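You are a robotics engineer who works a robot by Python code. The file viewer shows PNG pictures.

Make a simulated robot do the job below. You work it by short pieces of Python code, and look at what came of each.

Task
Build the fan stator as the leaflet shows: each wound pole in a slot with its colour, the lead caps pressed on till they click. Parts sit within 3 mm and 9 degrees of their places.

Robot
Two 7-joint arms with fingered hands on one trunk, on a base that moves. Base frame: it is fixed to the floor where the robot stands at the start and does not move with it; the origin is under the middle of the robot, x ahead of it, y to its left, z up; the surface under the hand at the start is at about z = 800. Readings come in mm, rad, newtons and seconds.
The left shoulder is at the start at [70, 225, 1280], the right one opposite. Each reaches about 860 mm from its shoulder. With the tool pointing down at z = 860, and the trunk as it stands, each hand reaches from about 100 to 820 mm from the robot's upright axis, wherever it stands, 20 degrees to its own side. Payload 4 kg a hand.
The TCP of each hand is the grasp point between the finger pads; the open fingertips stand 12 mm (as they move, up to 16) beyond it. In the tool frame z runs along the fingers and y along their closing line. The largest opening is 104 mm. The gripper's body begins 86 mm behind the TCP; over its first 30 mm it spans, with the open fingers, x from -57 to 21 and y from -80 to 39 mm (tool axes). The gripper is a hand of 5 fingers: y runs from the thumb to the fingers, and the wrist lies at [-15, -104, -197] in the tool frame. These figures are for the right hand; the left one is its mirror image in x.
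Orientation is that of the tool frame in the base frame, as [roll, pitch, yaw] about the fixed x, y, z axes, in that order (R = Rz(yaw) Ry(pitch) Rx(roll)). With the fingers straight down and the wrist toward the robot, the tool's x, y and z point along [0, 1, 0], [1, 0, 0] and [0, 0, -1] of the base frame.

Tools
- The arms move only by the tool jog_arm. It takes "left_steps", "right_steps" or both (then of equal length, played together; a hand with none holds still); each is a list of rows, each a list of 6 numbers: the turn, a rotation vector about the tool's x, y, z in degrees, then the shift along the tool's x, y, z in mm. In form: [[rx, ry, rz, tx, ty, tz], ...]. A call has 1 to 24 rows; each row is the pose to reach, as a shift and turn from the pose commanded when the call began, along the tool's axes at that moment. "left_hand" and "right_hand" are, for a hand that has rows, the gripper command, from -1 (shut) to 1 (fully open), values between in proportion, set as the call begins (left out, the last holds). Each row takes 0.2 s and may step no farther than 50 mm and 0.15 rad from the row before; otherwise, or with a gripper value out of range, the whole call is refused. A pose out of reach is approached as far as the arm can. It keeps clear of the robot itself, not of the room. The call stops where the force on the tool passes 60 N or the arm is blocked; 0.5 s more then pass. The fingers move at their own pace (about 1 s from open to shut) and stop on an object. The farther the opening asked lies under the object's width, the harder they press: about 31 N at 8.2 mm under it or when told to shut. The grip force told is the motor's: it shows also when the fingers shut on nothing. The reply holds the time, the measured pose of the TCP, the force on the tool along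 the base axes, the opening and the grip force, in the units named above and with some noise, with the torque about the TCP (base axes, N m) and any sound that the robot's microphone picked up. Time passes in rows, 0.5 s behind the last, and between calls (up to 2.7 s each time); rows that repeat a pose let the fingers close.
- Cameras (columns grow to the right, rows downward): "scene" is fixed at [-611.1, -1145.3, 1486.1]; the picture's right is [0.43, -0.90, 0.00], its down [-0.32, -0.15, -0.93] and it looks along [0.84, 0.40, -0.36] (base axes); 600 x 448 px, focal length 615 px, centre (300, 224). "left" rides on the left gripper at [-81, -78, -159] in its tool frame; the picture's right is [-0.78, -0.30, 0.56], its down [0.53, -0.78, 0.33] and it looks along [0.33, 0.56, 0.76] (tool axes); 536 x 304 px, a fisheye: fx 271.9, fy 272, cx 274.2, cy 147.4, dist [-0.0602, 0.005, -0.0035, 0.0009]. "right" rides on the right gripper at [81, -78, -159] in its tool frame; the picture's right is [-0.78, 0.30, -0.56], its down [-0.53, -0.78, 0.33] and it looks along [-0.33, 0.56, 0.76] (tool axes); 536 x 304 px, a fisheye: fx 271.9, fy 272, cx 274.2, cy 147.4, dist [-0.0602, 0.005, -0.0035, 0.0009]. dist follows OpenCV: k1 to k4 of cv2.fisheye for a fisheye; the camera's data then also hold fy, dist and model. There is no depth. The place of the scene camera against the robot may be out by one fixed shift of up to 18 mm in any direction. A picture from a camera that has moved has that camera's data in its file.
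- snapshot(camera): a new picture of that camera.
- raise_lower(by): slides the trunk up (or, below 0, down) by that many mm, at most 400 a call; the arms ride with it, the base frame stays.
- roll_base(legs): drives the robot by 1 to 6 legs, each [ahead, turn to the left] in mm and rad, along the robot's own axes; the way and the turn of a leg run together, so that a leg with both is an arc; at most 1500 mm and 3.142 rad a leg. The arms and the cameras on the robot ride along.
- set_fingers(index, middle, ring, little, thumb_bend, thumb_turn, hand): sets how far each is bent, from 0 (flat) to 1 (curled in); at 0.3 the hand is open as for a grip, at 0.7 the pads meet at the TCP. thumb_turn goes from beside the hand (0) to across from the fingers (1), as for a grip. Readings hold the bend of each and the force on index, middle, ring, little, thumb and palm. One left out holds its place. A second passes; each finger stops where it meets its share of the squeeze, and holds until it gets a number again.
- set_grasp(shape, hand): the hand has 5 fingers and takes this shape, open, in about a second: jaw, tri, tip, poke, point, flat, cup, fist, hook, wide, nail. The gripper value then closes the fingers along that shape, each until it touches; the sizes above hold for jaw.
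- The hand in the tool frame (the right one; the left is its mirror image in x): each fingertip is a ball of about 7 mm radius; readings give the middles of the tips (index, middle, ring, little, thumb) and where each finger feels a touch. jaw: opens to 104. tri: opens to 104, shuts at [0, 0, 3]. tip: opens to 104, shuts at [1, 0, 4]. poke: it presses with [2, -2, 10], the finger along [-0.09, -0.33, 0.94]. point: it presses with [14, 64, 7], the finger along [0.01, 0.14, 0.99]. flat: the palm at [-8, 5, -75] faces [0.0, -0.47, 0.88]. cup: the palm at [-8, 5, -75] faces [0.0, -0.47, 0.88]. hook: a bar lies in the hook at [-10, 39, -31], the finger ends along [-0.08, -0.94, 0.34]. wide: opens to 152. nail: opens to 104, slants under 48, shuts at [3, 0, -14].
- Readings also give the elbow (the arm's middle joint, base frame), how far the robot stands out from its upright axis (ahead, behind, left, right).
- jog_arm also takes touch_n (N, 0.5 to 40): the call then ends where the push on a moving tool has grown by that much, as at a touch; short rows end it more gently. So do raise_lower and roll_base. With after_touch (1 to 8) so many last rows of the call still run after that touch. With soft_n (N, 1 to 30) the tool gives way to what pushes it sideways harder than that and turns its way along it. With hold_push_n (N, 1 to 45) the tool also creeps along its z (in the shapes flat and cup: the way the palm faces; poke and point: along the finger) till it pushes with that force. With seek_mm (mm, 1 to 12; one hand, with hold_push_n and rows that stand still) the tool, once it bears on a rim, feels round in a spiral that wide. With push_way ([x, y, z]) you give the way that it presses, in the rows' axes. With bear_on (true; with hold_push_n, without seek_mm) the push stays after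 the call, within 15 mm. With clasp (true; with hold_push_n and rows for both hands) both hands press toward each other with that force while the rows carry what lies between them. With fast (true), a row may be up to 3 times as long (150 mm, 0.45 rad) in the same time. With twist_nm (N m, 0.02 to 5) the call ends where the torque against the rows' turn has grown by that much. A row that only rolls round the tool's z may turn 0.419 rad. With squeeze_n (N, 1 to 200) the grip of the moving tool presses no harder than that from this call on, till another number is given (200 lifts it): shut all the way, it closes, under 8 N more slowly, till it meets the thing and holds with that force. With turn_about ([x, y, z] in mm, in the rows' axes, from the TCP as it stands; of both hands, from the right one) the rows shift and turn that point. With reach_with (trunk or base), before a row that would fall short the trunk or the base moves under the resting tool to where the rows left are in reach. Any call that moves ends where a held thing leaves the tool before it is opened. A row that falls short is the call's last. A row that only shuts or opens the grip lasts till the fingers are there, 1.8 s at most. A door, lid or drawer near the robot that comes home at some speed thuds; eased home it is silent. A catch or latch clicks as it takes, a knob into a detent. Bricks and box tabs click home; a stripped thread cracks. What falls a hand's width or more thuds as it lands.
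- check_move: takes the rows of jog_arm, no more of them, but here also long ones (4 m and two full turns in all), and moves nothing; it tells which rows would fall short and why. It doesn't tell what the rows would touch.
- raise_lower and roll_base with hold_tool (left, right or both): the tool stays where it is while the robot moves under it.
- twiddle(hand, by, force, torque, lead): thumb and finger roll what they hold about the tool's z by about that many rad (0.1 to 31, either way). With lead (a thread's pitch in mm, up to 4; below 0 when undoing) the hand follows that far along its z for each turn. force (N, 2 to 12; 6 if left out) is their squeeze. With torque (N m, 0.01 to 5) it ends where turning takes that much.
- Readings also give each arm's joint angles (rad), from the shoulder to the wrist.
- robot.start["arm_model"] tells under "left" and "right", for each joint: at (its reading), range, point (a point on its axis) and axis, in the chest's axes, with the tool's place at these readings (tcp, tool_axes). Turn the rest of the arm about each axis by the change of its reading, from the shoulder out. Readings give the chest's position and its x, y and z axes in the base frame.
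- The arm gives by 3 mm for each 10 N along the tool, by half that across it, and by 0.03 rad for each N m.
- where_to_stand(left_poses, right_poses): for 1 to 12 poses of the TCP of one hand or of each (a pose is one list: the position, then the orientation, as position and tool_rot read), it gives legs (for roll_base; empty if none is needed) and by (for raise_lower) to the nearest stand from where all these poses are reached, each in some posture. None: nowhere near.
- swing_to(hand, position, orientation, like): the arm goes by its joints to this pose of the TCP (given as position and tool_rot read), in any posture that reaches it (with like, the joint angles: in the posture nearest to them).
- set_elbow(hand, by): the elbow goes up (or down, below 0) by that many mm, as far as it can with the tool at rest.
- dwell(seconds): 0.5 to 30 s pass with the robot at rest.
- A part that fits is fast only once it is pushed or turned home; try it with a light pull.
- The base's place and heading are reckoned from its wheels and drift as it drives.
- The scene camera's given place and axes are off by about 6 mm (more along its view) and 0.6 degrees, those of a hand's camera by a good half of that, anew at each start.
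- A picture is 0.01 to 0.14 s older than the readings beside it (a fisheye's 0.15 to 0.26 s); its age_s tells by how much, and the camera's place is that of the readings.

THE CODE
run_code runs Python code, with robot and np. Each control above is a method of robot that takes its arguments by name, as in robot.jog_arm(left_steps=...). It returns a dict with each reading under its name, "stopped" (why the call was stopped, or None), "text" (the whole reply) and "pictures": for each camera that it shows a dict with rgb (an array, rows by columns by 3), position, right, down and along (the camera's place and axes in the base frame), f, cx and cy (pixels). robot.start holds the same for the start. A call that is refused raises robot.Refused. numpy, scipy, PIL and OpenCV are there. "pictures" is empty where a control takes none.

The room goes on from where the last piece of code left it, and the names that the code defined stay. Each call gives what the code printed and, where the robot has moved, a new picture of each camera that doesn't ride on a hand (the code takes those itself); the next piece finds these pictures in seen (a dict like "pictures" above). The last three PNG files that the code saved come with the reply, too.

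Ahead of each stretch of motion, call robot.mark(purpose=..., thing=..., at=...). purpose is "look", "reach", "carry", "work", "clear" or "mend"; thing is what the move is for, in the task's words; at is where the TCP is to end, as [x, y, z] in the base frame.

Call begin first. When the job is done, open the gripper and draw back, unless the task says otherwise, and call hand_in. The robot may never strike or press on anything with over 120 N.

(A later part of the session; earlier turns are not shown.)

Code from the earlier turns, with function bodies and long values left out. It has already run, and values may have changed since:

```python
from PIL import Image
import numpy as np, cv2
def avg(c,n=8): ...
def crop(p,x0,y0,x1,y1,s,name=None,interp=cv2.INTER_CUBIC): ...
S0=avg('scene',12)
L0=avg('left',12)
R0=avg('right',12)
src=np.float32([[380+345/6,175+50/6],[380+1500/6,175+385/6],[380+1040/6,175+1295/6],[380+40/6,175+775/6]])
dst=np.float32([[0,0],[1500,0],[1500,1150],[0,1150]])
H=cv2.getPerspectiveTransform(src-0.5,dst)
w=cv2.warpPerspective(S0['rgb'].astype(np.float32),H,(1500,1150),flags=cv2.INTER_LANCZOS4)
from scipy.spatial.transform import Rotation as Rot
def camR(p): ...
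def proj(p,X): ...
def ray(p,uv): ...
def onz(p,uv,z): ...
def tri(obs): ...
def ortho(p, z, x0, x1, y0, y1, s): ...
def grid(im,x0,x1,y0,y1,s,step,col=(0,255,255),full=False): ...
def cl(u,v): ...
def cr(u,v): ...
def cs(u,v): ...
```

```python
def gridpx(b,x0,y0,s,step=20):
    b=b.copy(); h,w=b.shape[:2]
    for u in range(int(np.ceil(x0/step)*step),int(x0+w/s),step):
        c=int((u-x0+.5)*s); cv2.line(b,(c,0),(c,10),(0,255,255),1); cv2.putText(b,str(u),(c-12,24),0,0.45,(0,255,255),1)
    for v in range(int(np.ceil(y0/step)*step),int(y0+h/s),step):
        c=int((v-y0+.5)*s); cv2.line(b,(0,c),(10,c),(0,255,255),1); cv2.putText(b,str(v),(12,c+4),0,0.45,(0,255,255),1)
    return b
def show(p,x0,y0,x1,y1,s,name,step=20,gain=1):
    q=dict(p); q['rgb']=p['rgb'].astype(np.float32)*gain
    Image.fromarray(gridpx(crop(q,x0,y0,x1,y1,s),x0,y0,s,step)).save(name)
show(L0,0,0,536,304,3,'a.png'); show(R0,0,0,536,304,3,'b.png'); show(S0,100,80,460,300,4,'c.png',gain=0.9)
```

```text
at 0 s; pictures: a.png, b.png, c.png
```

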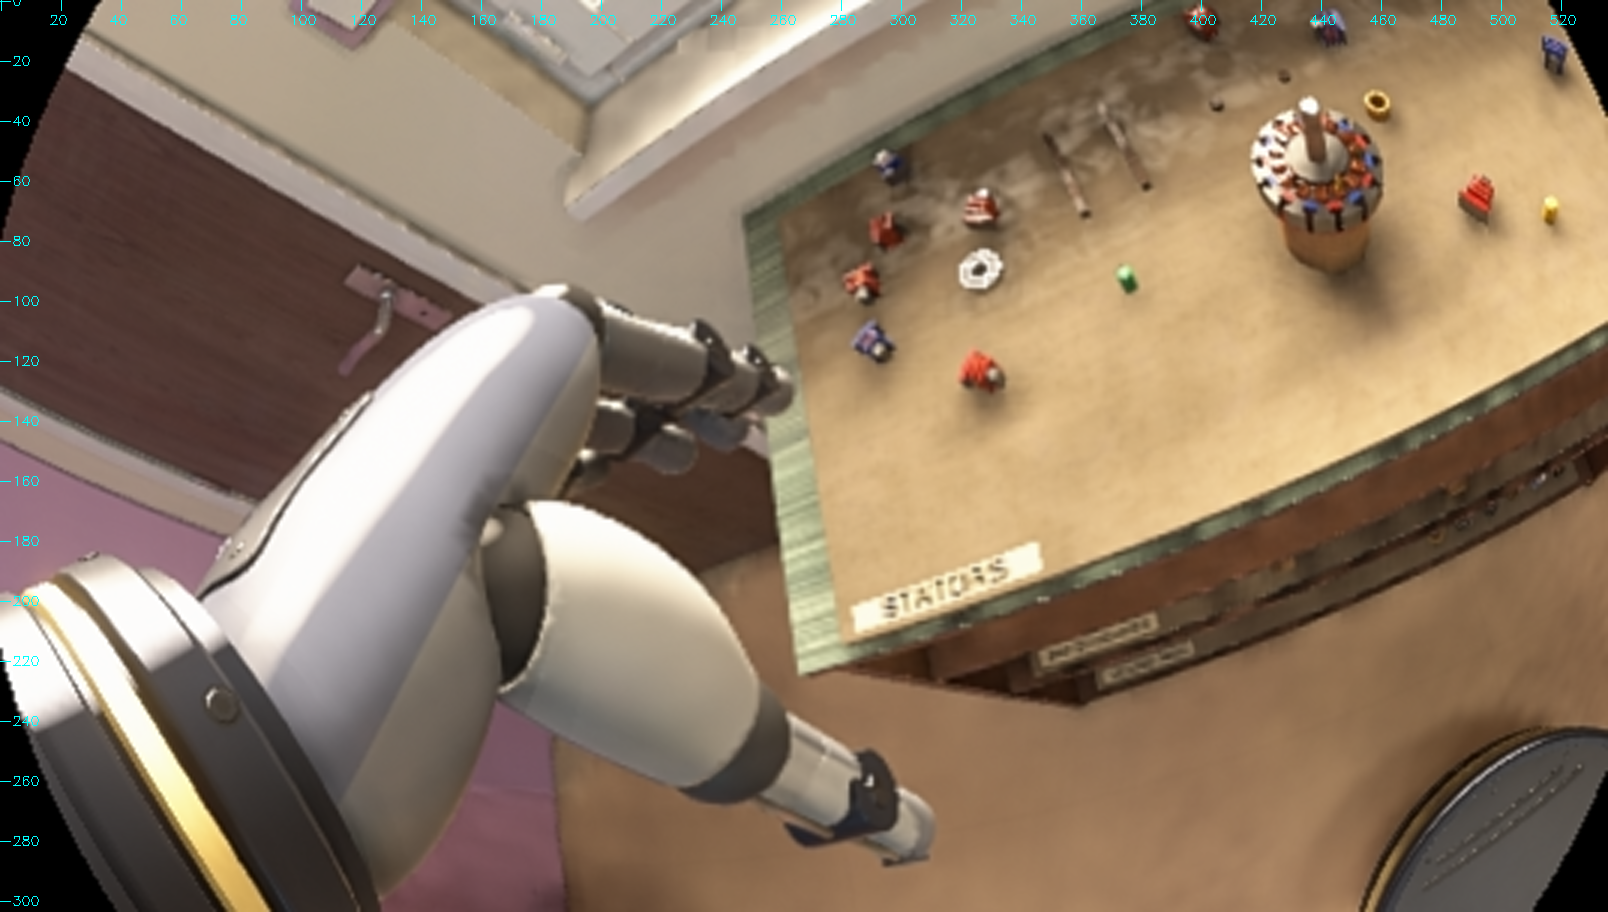

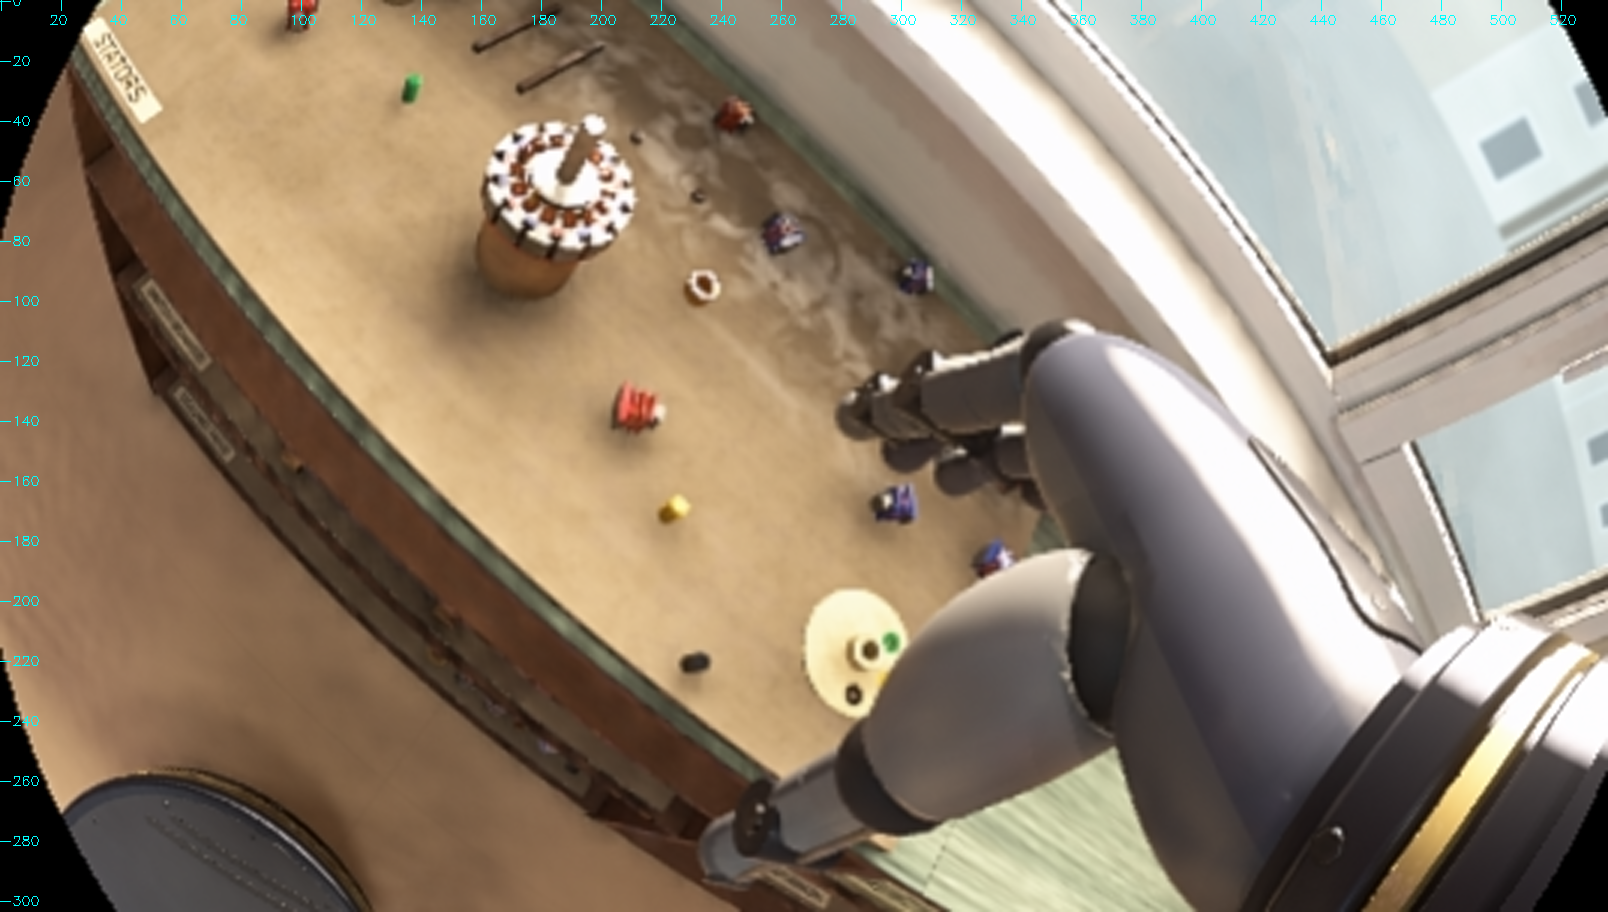

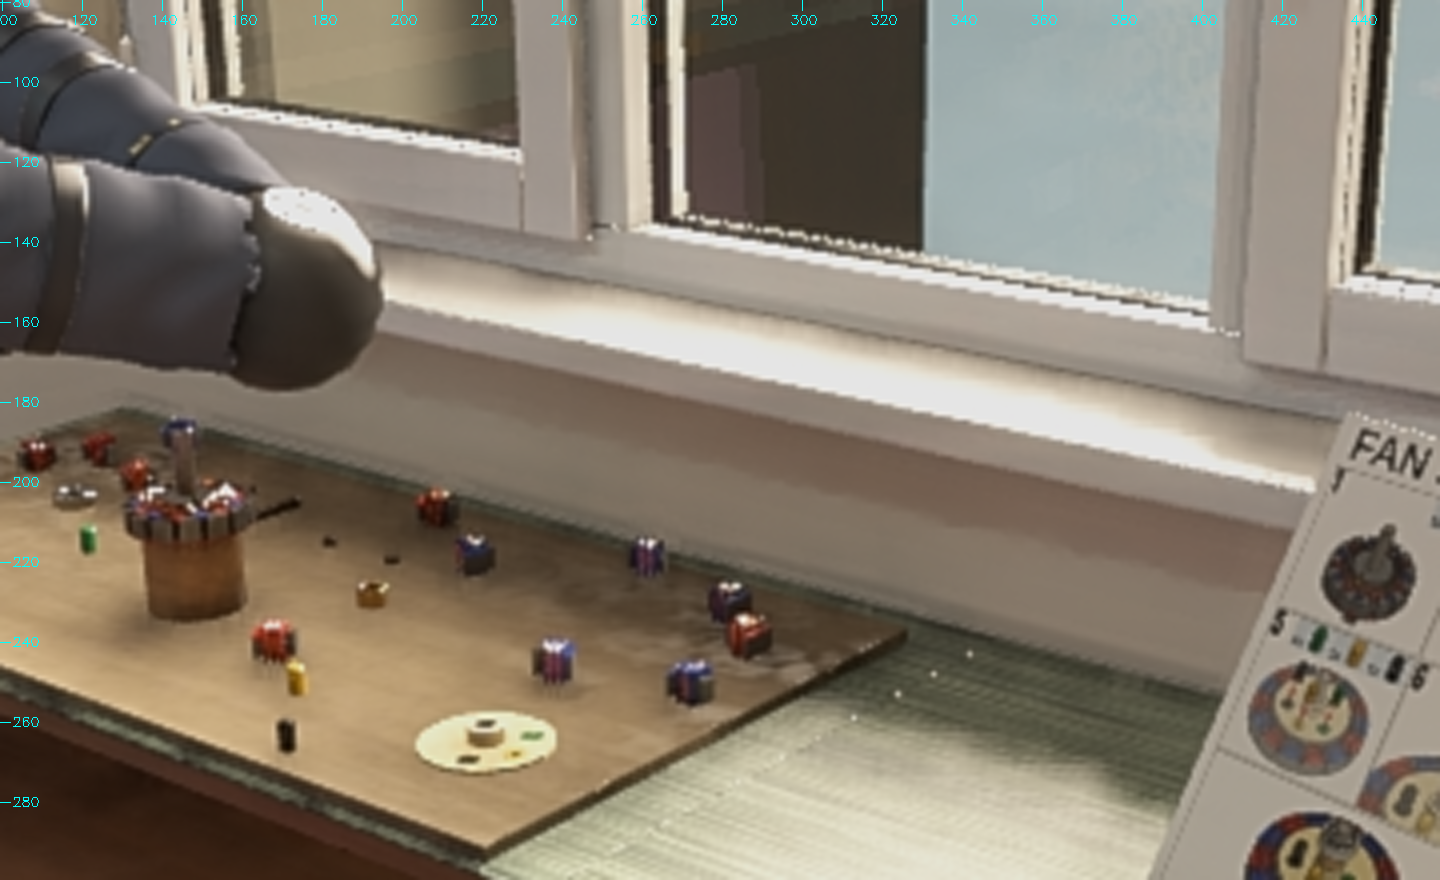

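```python
from scipy.optimize import least_squares
th=np.radians(-10.3); U=np.array([np.cos(th),np.sin(th),0]); V=np.array([-np.sin(th),np.cos(th),0])
def uz(p,uv):
    d=ray(p,uv); o=p['position']; return np.array([o@U,o[2]]),np.array([d@U,d[2]])
def line_fit(obs):
    A=[];b=[]
    for p,uv in obs:
        o,d=uz(p,uv); n=np.array([-d[1],d[0]])/np.linalg.norm(d); A.append(n); b.append(n@o)
    x=np.linalg.lstsq(np.array(A),np.array(b),rcond=None)[0]; return x,np.round(np.array(A)@x-b,1)
print('sill top edge',line_fit([(S0,(198,154.5)),(S0,(425,202)),(R0,(292,0)),(R0,(385,90)),(L0,(188.5,68)),(L0,(290,3))]))
print('sill low edge',line_fit([(S0,(198,162)),(S0,(420,211.5)),(R0,(275,0)),(R0,(365,86)),(L0,(192,74)),(L0,(310,0))]))
print('table back',line_fit([(S0,(340,234.5)),(S0,(404,253)),(R0,(222,0)),(R0,(330,100)),(L0,(247,71)),(L0,(365,5))]))
print('table front',line_fit([(L0,(267,225)),(L0,(400,181)),(R0,(98,133)),(R0,(200,228)),(S0,(110,252)),(S0,(215,295.5))]))
print('shelf foot', [ (onz(p,uv,0)@U).round() for p,uv in [(L0,(361,235)),(L0,(480,189)),(R0,(51,131)),(R0,(198,271))]])
for z in (100,200,250,300):
    print(z,[np.hypot(*onz(p,uv,z)[:2]).round() for p,uv in [(L0,(455,300)),(L0,(470,270)),(L0,(500,247)),(L0,(525,242)),(R0,(22,271)),(R0,(50,256)),(R0,(90,266)),(R0,(122,300))]])
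```

```text
sill top edge (array([1025.75216854,  972.1185088 ]), array([-0.6,  2.8,  8.4, -9. , -7.3,  5.8]))
sill low edge (array([1032.99515778,  938.97690165]), array([-4.7,  1.3, 11.8,  0.2, -9.9,  1.2]))
table back (array([1090.18631506,  782.69951264]), array([-4.2,  1.5, 10. ,  2.8, -5. , -5.2]))
table front (array([545.35172431, 814.22444258]), array([-16. ,  -9.6,  11.9,  13.3,  -5.6,   6.3]))
shelf foot [np.float64(580.0), np.float64(566.0), np.float64(565.0), np.float64(557.0)]
100 [np.float64(268.0), np.float64(274.0), np.float64(266.0), np.float64(272.0), np.float64(282.0), np.float64(258.0), np.float64(260.0), np.float64(264.0)]
200 [np.float64(283.0), np.float64(292.0), np.float64(278.0), np.float64(267.0), np.float64(259.0), np.float64(260.0), np.float64(273.0), np.float64(272.0)]
250 [np.float64(291.0), np.float64(302.0), np.float64(285.0), np.float64(267.0), np.float64(250.0), np.float64(262.0), np.float64(279.0), np.float64(276.0)]
300 [np.float64(299.0), np.float64(311.0), np.float64(292.0), np.float64(268.0), np.float64(242.0), np.float64(264.0), np.float64(286.0), np.float64(281.0)]
at 0 s; pictures: none, as the robot has not moved
```

```python
AM=robot.start['arm_model']
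class Arm:
    def __init__(s,h):
        m=AM[h]; s.h=h; s.q0=np.array(m['at']); s.rng=np.array(m['range']); s.P=np.array(m['point']); s.A=np.array(m['axis']); s.A/=np.linalg.norm(s.A,axis=1)[:,None]
        s.tcp=np.array(m['tcp']); T=np.array(m['tool_axes']).T; u,_,vt=np.linalg.svd(T); s.T=u@vt
    def fk(s,q,full=False):
        R=np.eye(3); t=np.zeros(3); Ps=[];As=[]
        for i in range(7):
            Ps.append(R@s.P[i]+t); As.append(R@s.A[i])
            a=s.A[i]; an=q[i]-s.q0[i]; K=np.array([[0,-a[2],a[1]],[a[2],0,-a[0]],[-a[1],a[0],0]])
            Ri=np.eye(3)+np.sin(an)*K+(1-np.cos(an))*K@K; ti=s.P[i]-Ri@s.P[i]
            t=R@ti+t; R=R@Ri
        p=R@s.tcp+t; Rt=R@s.T
        return (p,Rt,np.array(Ps),np.array(As)) if full else (p,Rt)
    def ik(s,p,R,q,it=60,marg=0.05,qref=None):
        q=np.array(q,float); lo=s.rng[:,0]+marg; hi=s.rng[:,1]-marg; lo[3]=0.25
        for k in range(it):
            pp,RR,Ps,As=s.fk(q,True)
            e=np.r_[(p-pp)/300,Rot.from_matrix(R@RR.T).as_rotvec()]
            if np.linalg.norm(e)<1e-3 and (qref is None or k>6): break
            J=np.vstack([np.cross(As,pp-Ps).T/300,As.T])
            n=np.linalg.norm(e); ee=e*min(1,0.5/n)
            W=np.ones(7)
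            for _ in range(3):
                Jw=J*W; Jp=Jw.T@np.linalg.inv(Jw@Jw.T+1e-3*np.eye(6)); dq=W*(Jp@ee)
                if qref is not None and k<6: dq+=W*((np.eye(7)-Jp@Jw)@(0.2*(qref-q)))
                bad=((q<=lo+1e-6)&(dq<0))|((q>=hi-1e-6)&(dq>0))
                if not bad.any(): break
                W[bad]=0
            q=np.clip(q+dq,lo,hi)
        pp,RR,Ps,As=s.fk(q,True)
        return q,np.linalg.norm(p-pp)+300*np.linalg.norm(Rot.from_matrix(R@RR.T).as_rotvec()),Ps
ARM={h:Arm(h) for h in ('left','right')}
RD=np.array([[0,1,0],[1,0,0],[0,0,-1.]]).T
def Rz(d): return Rot.from_euler('z',d,degrees=True).as_matrix()
def Rdown(yaw,tilt=0): # yaw = heading of the tool's y axis; tilt>0: fingers point forward-down
    return Rz(yaw)@Rot.from_euler('y',-tilt,degrees=True).as_matrix()@RD
def yawrange(h,pc,tilt=0):
    A=ARM[h]; y0=-20 if h=='left' else 20
    q0,e,_=A.ik(pc,Rdown(y0,tilt),A.q0,150)
    if e>2: return None
    out=[]
    for sg in (-1,1):
        q=q0.copy(); y=y0
        while abs(y-y0)<260:
            q2,e,Ps=A.ik(pc,Rdown(y+sg*10,tilt),q)
            if e>2: break
            q=q2;y+=sg*10
        out.append(y)
    return out
items={'core':(742,-2,890),'R1':(812,292,820),'R2':(950,218,820),'R3':(965,347,820),'R4':(1000,305,820),'B1':(900,360,820),'B2':(1055,265,820),'R5':(980,-65,820),'R6':(682,-123,820),'R7':(835,-420,820),'B3':(893,-156,820),'B4':(955,-286,820),'B5':(895,-385,820),'B6':(735,-332,820),'B7':(738,-435,820)}
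for cz in (1279,1180,1100):
  print('chest',cz)
  for n,X in items.items():
    X=np.array(X,float); pc=np.array([X@U-255,X@V-135,X[2]-cz])
    hs=['left','right'] if n=='core' else ['left' if pc[1]>0 else 'right']
    print(' ',n,pc[:2].round(),[(h,yawrange(h,pc)) for h in hs])
```

```text
chest 1279
  core [475.  -4.] [('left', [-230, 60]), ('right', [-240, 70])]
  R1 [492. 297.] [('left', [-190, 210])]
  R2 [641. 249.] [('left', [-80, 100])]
  R3 [632. 379.] [('left', [-60, 100])]
  R4 [674. 344.] [('left', [-40, 80])]
  B1 [566. 380.] [('left', [-90, 140])]
  B2 [736. 314.] [('left', None)]
  R5 [721. -24.] [('right', [-10, 20])]
  R6 [ 438. -134.] [('right', None)]
  R7 [ 642. -399.] [('right', None)]
  B3 [ 652. -129.] [('right', [-80, 30])]
  B4 [ 736. -246.] [('right', None)]
  B5 [ 694. -354.] [('right', None)]
  B6 [ 528. -330.] [('right', [-240, 30])]
  B7 [ 549. -431.] [('right', None)]
chest 1180
  core [475.  -4.] [('left', [-240, 80]), ('right', [-240, 70])]
  R1 [492. 297.] [('left', [-200, 110])]
  R2 [641. 249.] [('left', [-100, 120])]
  R3 [632. 379.] [('left', [-80, 120])]
  R4 [674. 344.] [('left', [-60, 100])]
  B1 [566. 380.] [('left', [-130, 160])]
  B2 [736. 314.] [('left', [-40, 70])]
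  R5 [721. -24.] [('right', [-40, 30])]
  R6 [ 438. -134.] [('right', [-240, 60])]
  R7 [ 642. -399.] [('right', None)]
  B3 [ 652. -129.] [('right', [-100, 30])]
  B4 [ 736. -246.] [('right', None)]
  B5 [ 694. -354.] [('right', None)]
  B6 [ 528. -330.] [('right', [-240, 30])]
  B7 [ 549. -431.] [('right', None)]
chest 1100
  core [475.  -4.] [('left', [-230, 110]), ('right', [-240, 60])]
  R1 [492. 297.] [('left', [-210, 110])]
  R2 [641. 249.] [('left', [-110, 130])]
  R3 [632. 379.] [('left', [-90, 130])]
  R4 [674. 344.] [('left', [-70, 110])]
  B1 [566. 380.] [('left', [-170, 160])]
  B2 [736. 314.] [('left', [-50, 80])]
  R5 [721. -24.] [('right', [-50, 30])]
  R6 [ 438. -134.] [('right', [-240, 60])]
  R7 [ 642. -399.] [('right', None)]
  B3 [ 652. -129.] [('right', [-110, 30])]
  B4 [ 736. -246.] [('right', None)]
  B5 [ 694. -354.] [('right', None)]
  B6 [ 528. -330.] [('right', [-240, 20])]
  B7 [ 549. -431.] [('right', None)]
at 0 s; pictures: none, as the robot has not moved
```

```python
tgt=252*U+135*V
def biarc(x):
    L,a=x; p=np.array([1.5,-1.3]); h=0
    for t in (a,th-a):
        ch=L*np.sinc(t/2/np.pi); p=p+ch*np.array([np.cos(h+t/2),np.sin(h+t/2)]); h+=t
    return p-tgt[:2]
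sol=least_squares(biarc,[150,0.7]).x; print(sol,tgt)
LOG=[]
def brief(r,h=None):
    for hh in ([h] if h else ['left','right']):
        print(hh,'pos',r[hh+'_position'],'rot',r[hh+'_tool_rot'],'F',r[hh+'_contact_force'],'w',r[hh+'_width'],'g',r[hh+'_grip_force'])
    print('t',r['time'],'stopped',r['stopped'],'base',r['robot x, y, heading'],'chest',r['chest position'])
robot.mark(purpose='reach',thing='the stator board',at=[float(tgt[0]+457),float(tgt[1]-225),1106.])
r=robot.roll_base(legs=[[float(sol[0]),float(sol[1])],[float(sol[0]),float(th-sol[1])]])
print(r['text'])
L1=avg('left',8); R1=avg('right',8)
show(L1,0,0,536,304,3,'a.png'); show(R1,0,0,536,304,3,'b.png')
```

```text
[146.64775969   0.7253293 ] [272.0773286   87.76632191   0.        ]
time: 4.8
left_position: [850.0, 270.1, 1174.8]
left_tool_rot: [-3.141, 0.0, 1.383]
left_contact_force: [0.5, -0.3, 0.1]
left_ft_torque: [-0.02, 0.03, -0.01]
left_width: 103.5
left_grip_force: 0.0
left_shape: jaw
left_bend: [0.3, 0.3, 0.3, 0.3, 0.3, 0.97]
left_finger forces: [0.1, 0.0, 0.0, 0.1, 0.0, 0.1]
left_fingertips: [[-5.8, 57.9, 3.5], [10.7, 58.5, 3.9], [27.7, 59.6, 0.2], [43.1, 57.6, -18.8], [0.0, -59.2, 2.0]]
left_joint angles: [1.047, 0.923, -0.576, 1.984, 0.997, -1.73, 0.681]
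left_elbow: [611.0, 512.3, 1189.5]
right_position: [720.3, -138.6, 1105.5]
right_tool_rot: [3.141, 0.0, 1.384]
right_contact_force: [0.3, 0.2, 0.7]
right_ft_torque: [-0.04, 0.02, -0.03]
right_width: 103.4
right_grip_force: 0.0
right_shape: jaw
right_bend: [0.3, 0.3, 0.3, 0.3, 0.3, 0.97]
right_finger forces: [0.1, 0.1, 0.0, 0.0, 0.0, 0.0]
right_fingertips: [[5.9, 58.1, 2.6], [-11.2, 59.2, 3.9], [-28.3, 58.3, 0.7], [-43.1, 57.7, -19.3], [0.0, -59.5, 2.1]]
right_joint angles: [1.18, 0.74, -1.045, 2.21, -2.302, 1.754, -1.946]
right_elbow: [489.7, -396.5, 1193.5]
trunk travel left (down, up): [-775.0, 165.0]
robot x, y, heading: [264.9, 86.7, -0.189]
stands out: [615.0, 270.0, 563.0, 510.0]
chest position: [266.6, 88.8, 1279.8]
chest axes: [[0.9826, -0.186, 0.0003], [0.186, 0.9826, -0.0004], [-0.0002, 0.0004, 1.0]]
at 5 s; pictures: scene, a.png, b.png
```

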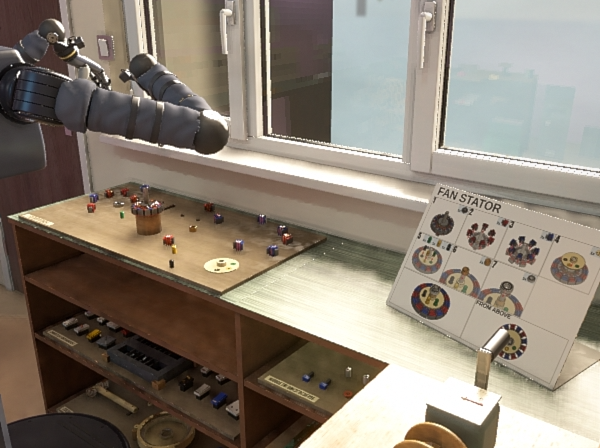

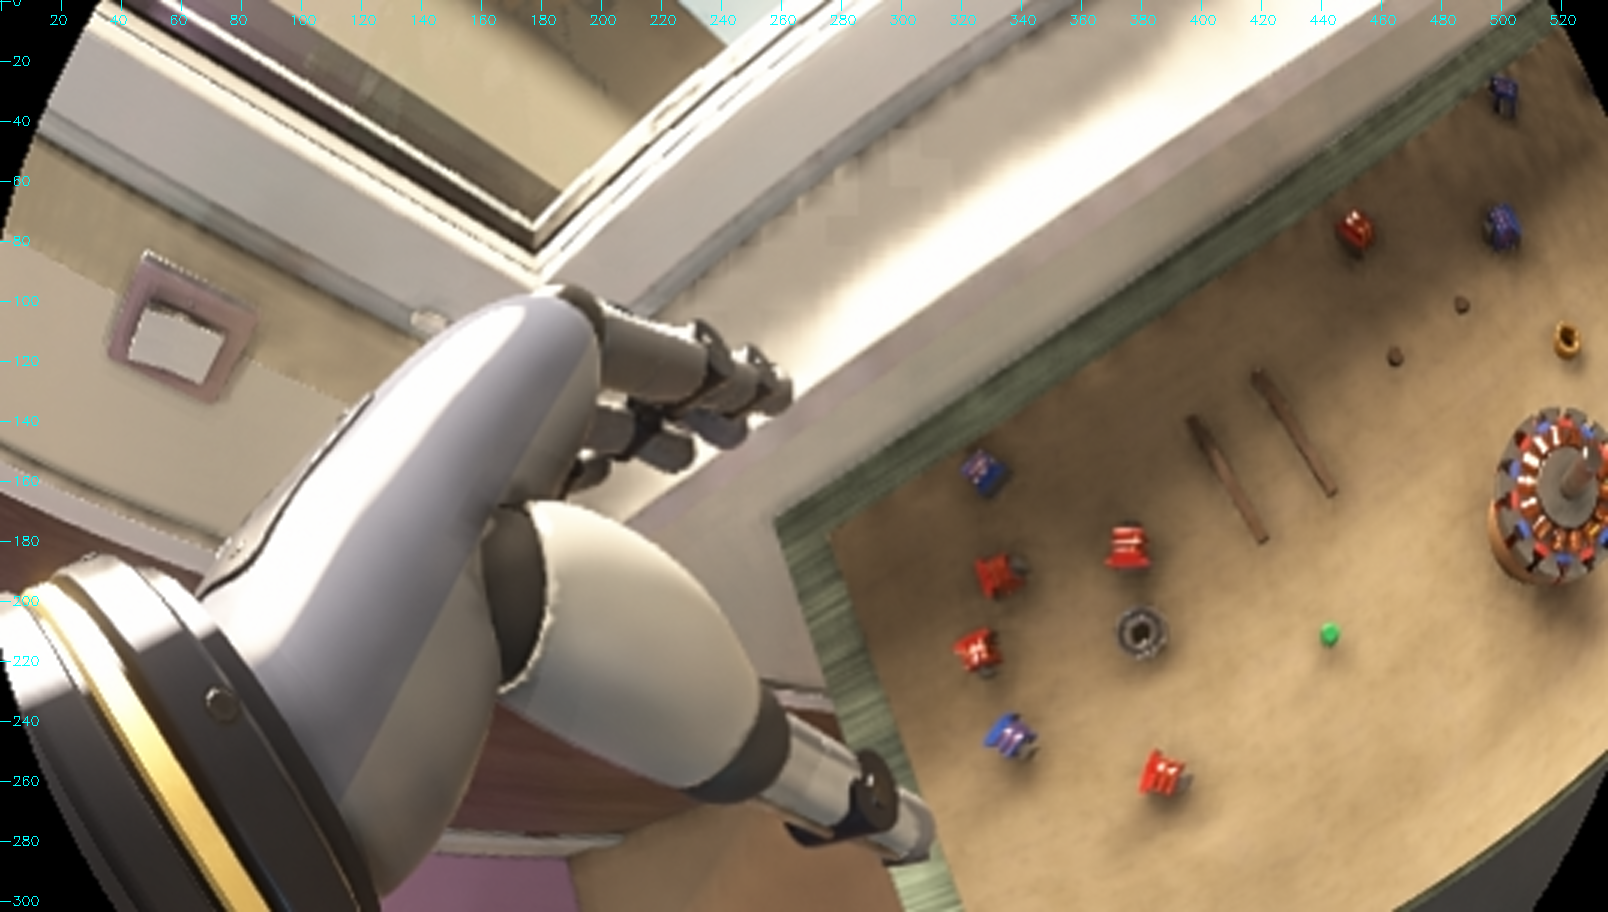

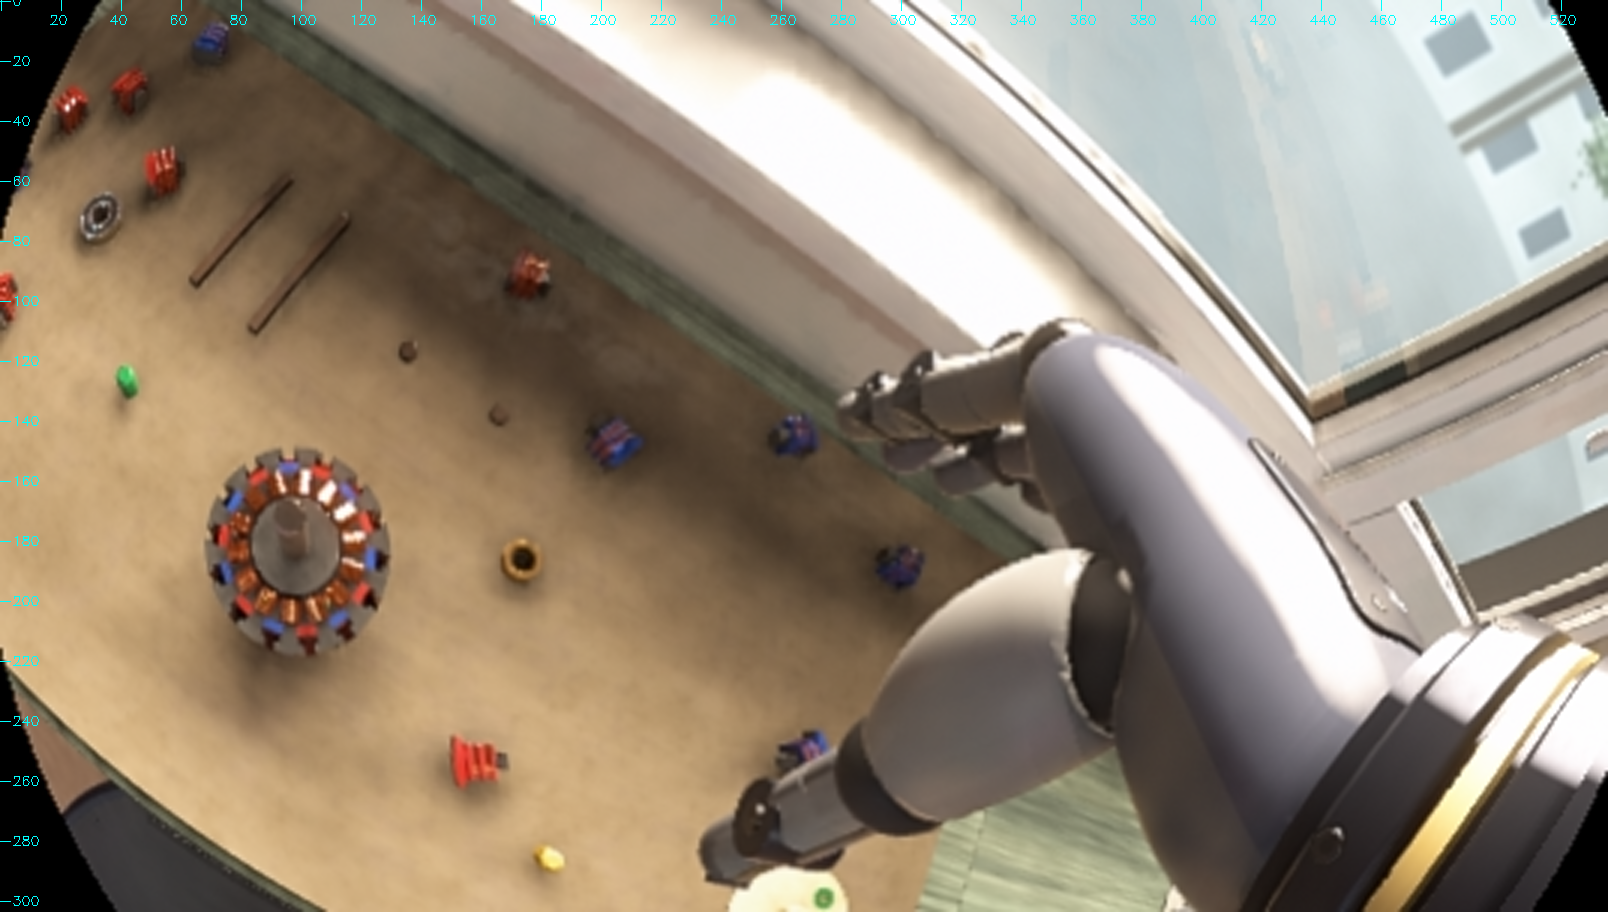

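```python
for i in range(4):
    r=robot.snapshot(camera='right'); p=r['pictures']['right']; print(p['position'],p['along'],p['age_s'],r.keys() if i==0 else '', p['rgb'][100,100])
im=ortho(R1,875,680,800,-60,60,8); Image.fromarray(grid(im,680,800,-60,60,8,10)).save('a.png')
im=ortho(R1,815,640,720,-165,-85,8); im2=ortho(L1,815,770,850,250,330,8)
Image.fromarray(np.hstack([grid(im,640,720,-165,-85,8,10),grid(im2,770,850,250,330,8,10)])).save('b.png')
S1=avg('scene',12)
Image.fromarray(np.hstack([crop(S1,120,175,180,245,12),crop(S1,230,205,300,275,12)])).save('c.png')
```

```text
[ 660.5  -44.  1264.5] [ 0.4819 -0.4338 -0.7613] 0.201 dict_keys(['stopped', 'text', 'taken', 'pictures']) [119  96  70]
[ 660.5  -44.  1264.5] [ 0.4819 -0.4338 -0.7613] 0.201  [126 101  75]
[ 660.5  -44.  1264.5] [ 0.4819 -0.4338 -0.7613] 0.201  [119  96  70]
[ 660.5  -44.  1264.5] [ 0.4819 -0.4338 -0.7613] 0.201  [126 102  76]
at 5 s; pictures: a.png, b.png, c.png
```

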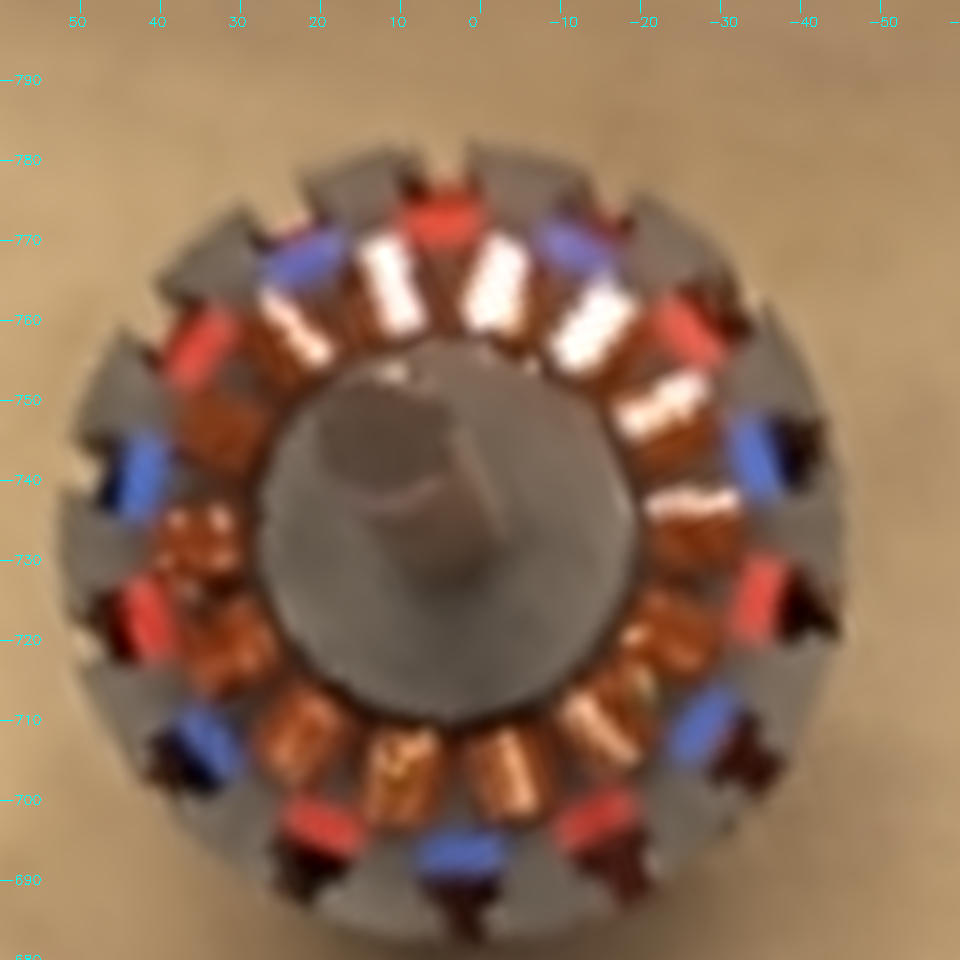

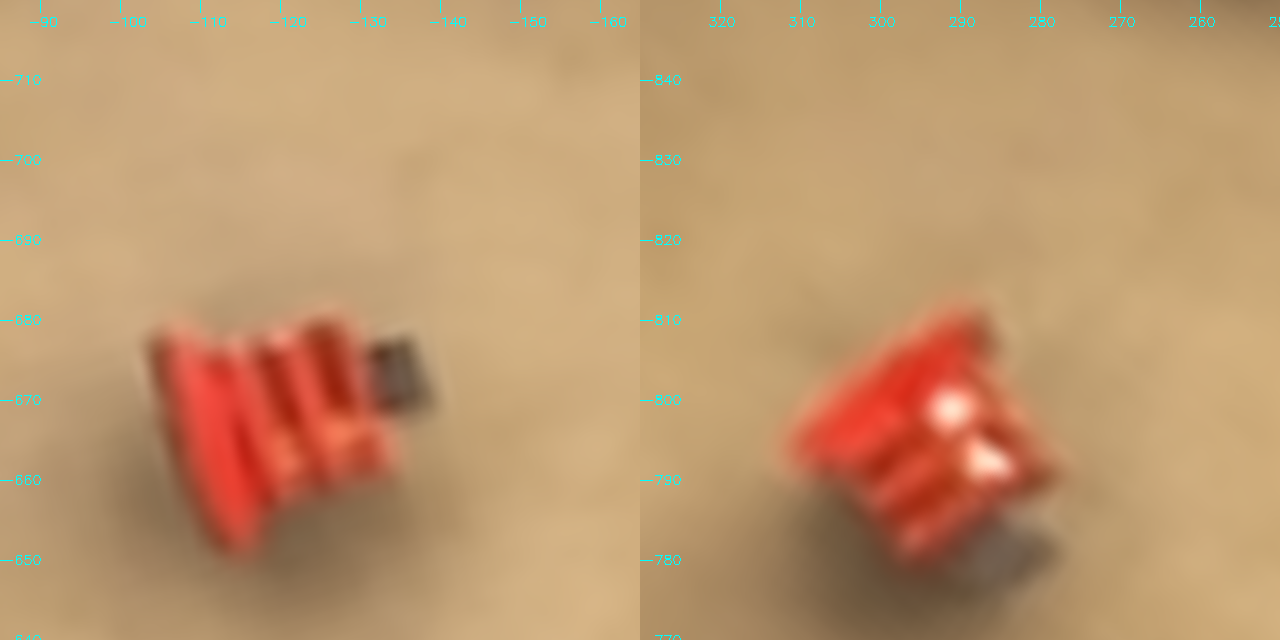

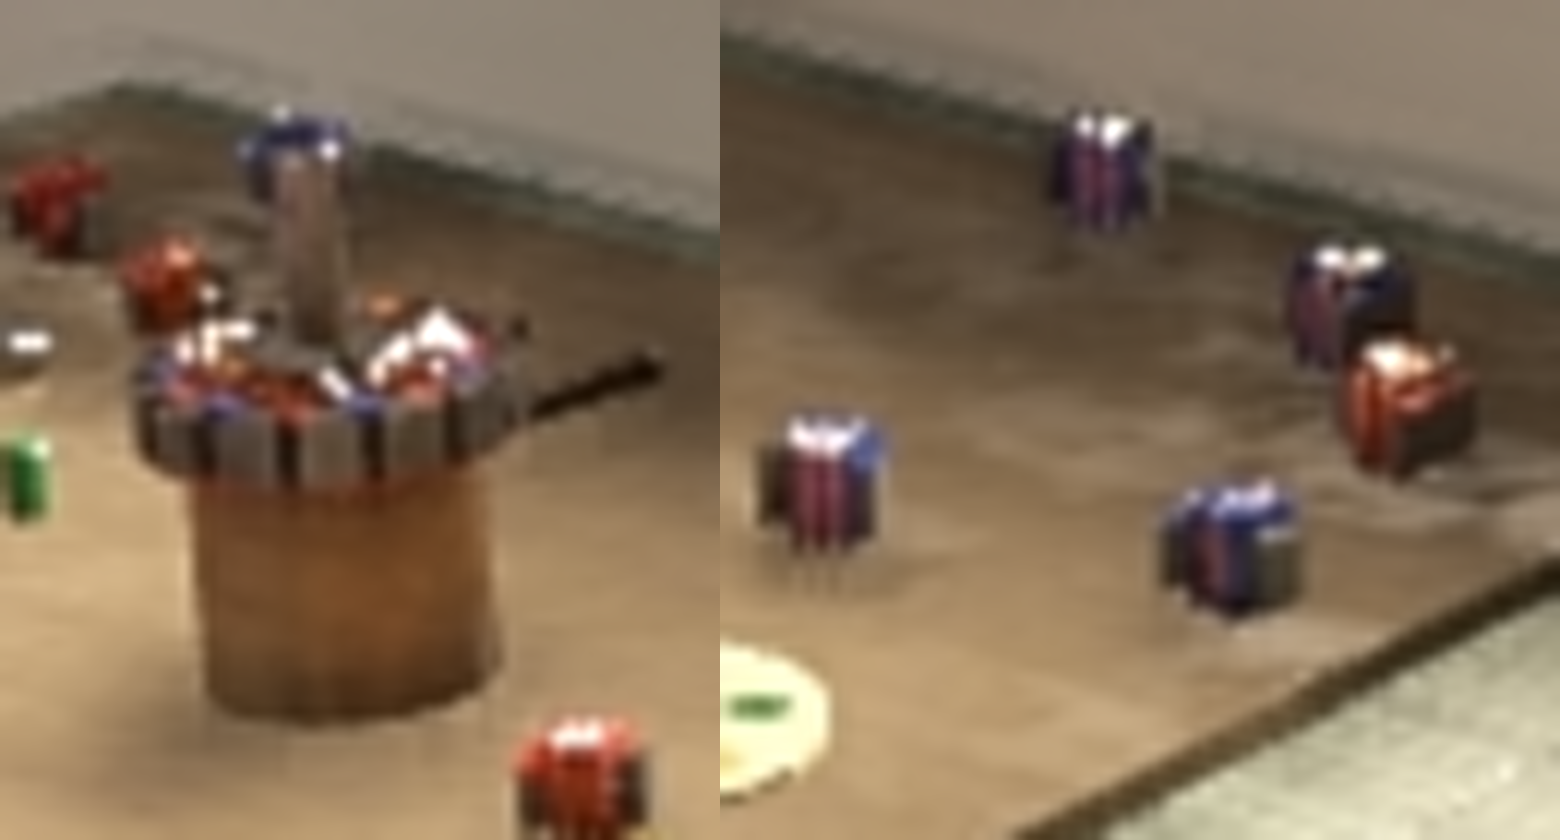

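```python
im=ortho(L1,820,760,1090,100,420,3.5); Image.fromarray(grid(im,760,1090,100,420,3.5,20)).save('a.png')
im=ortho(R1,820,580,1020,-470,0,2.8); Image.fromarray(grid(im,580,1020,-470,0,2.8,20)).save('b.png')
im=ortho(R0,820,520,1020,-470,0,2.5); Image.fromarray(grid(im,520,1020,-470,0,2.5,20)).save('c.png')
```

```text
at 5 s; pictures: a.png, b.png, c.png
```

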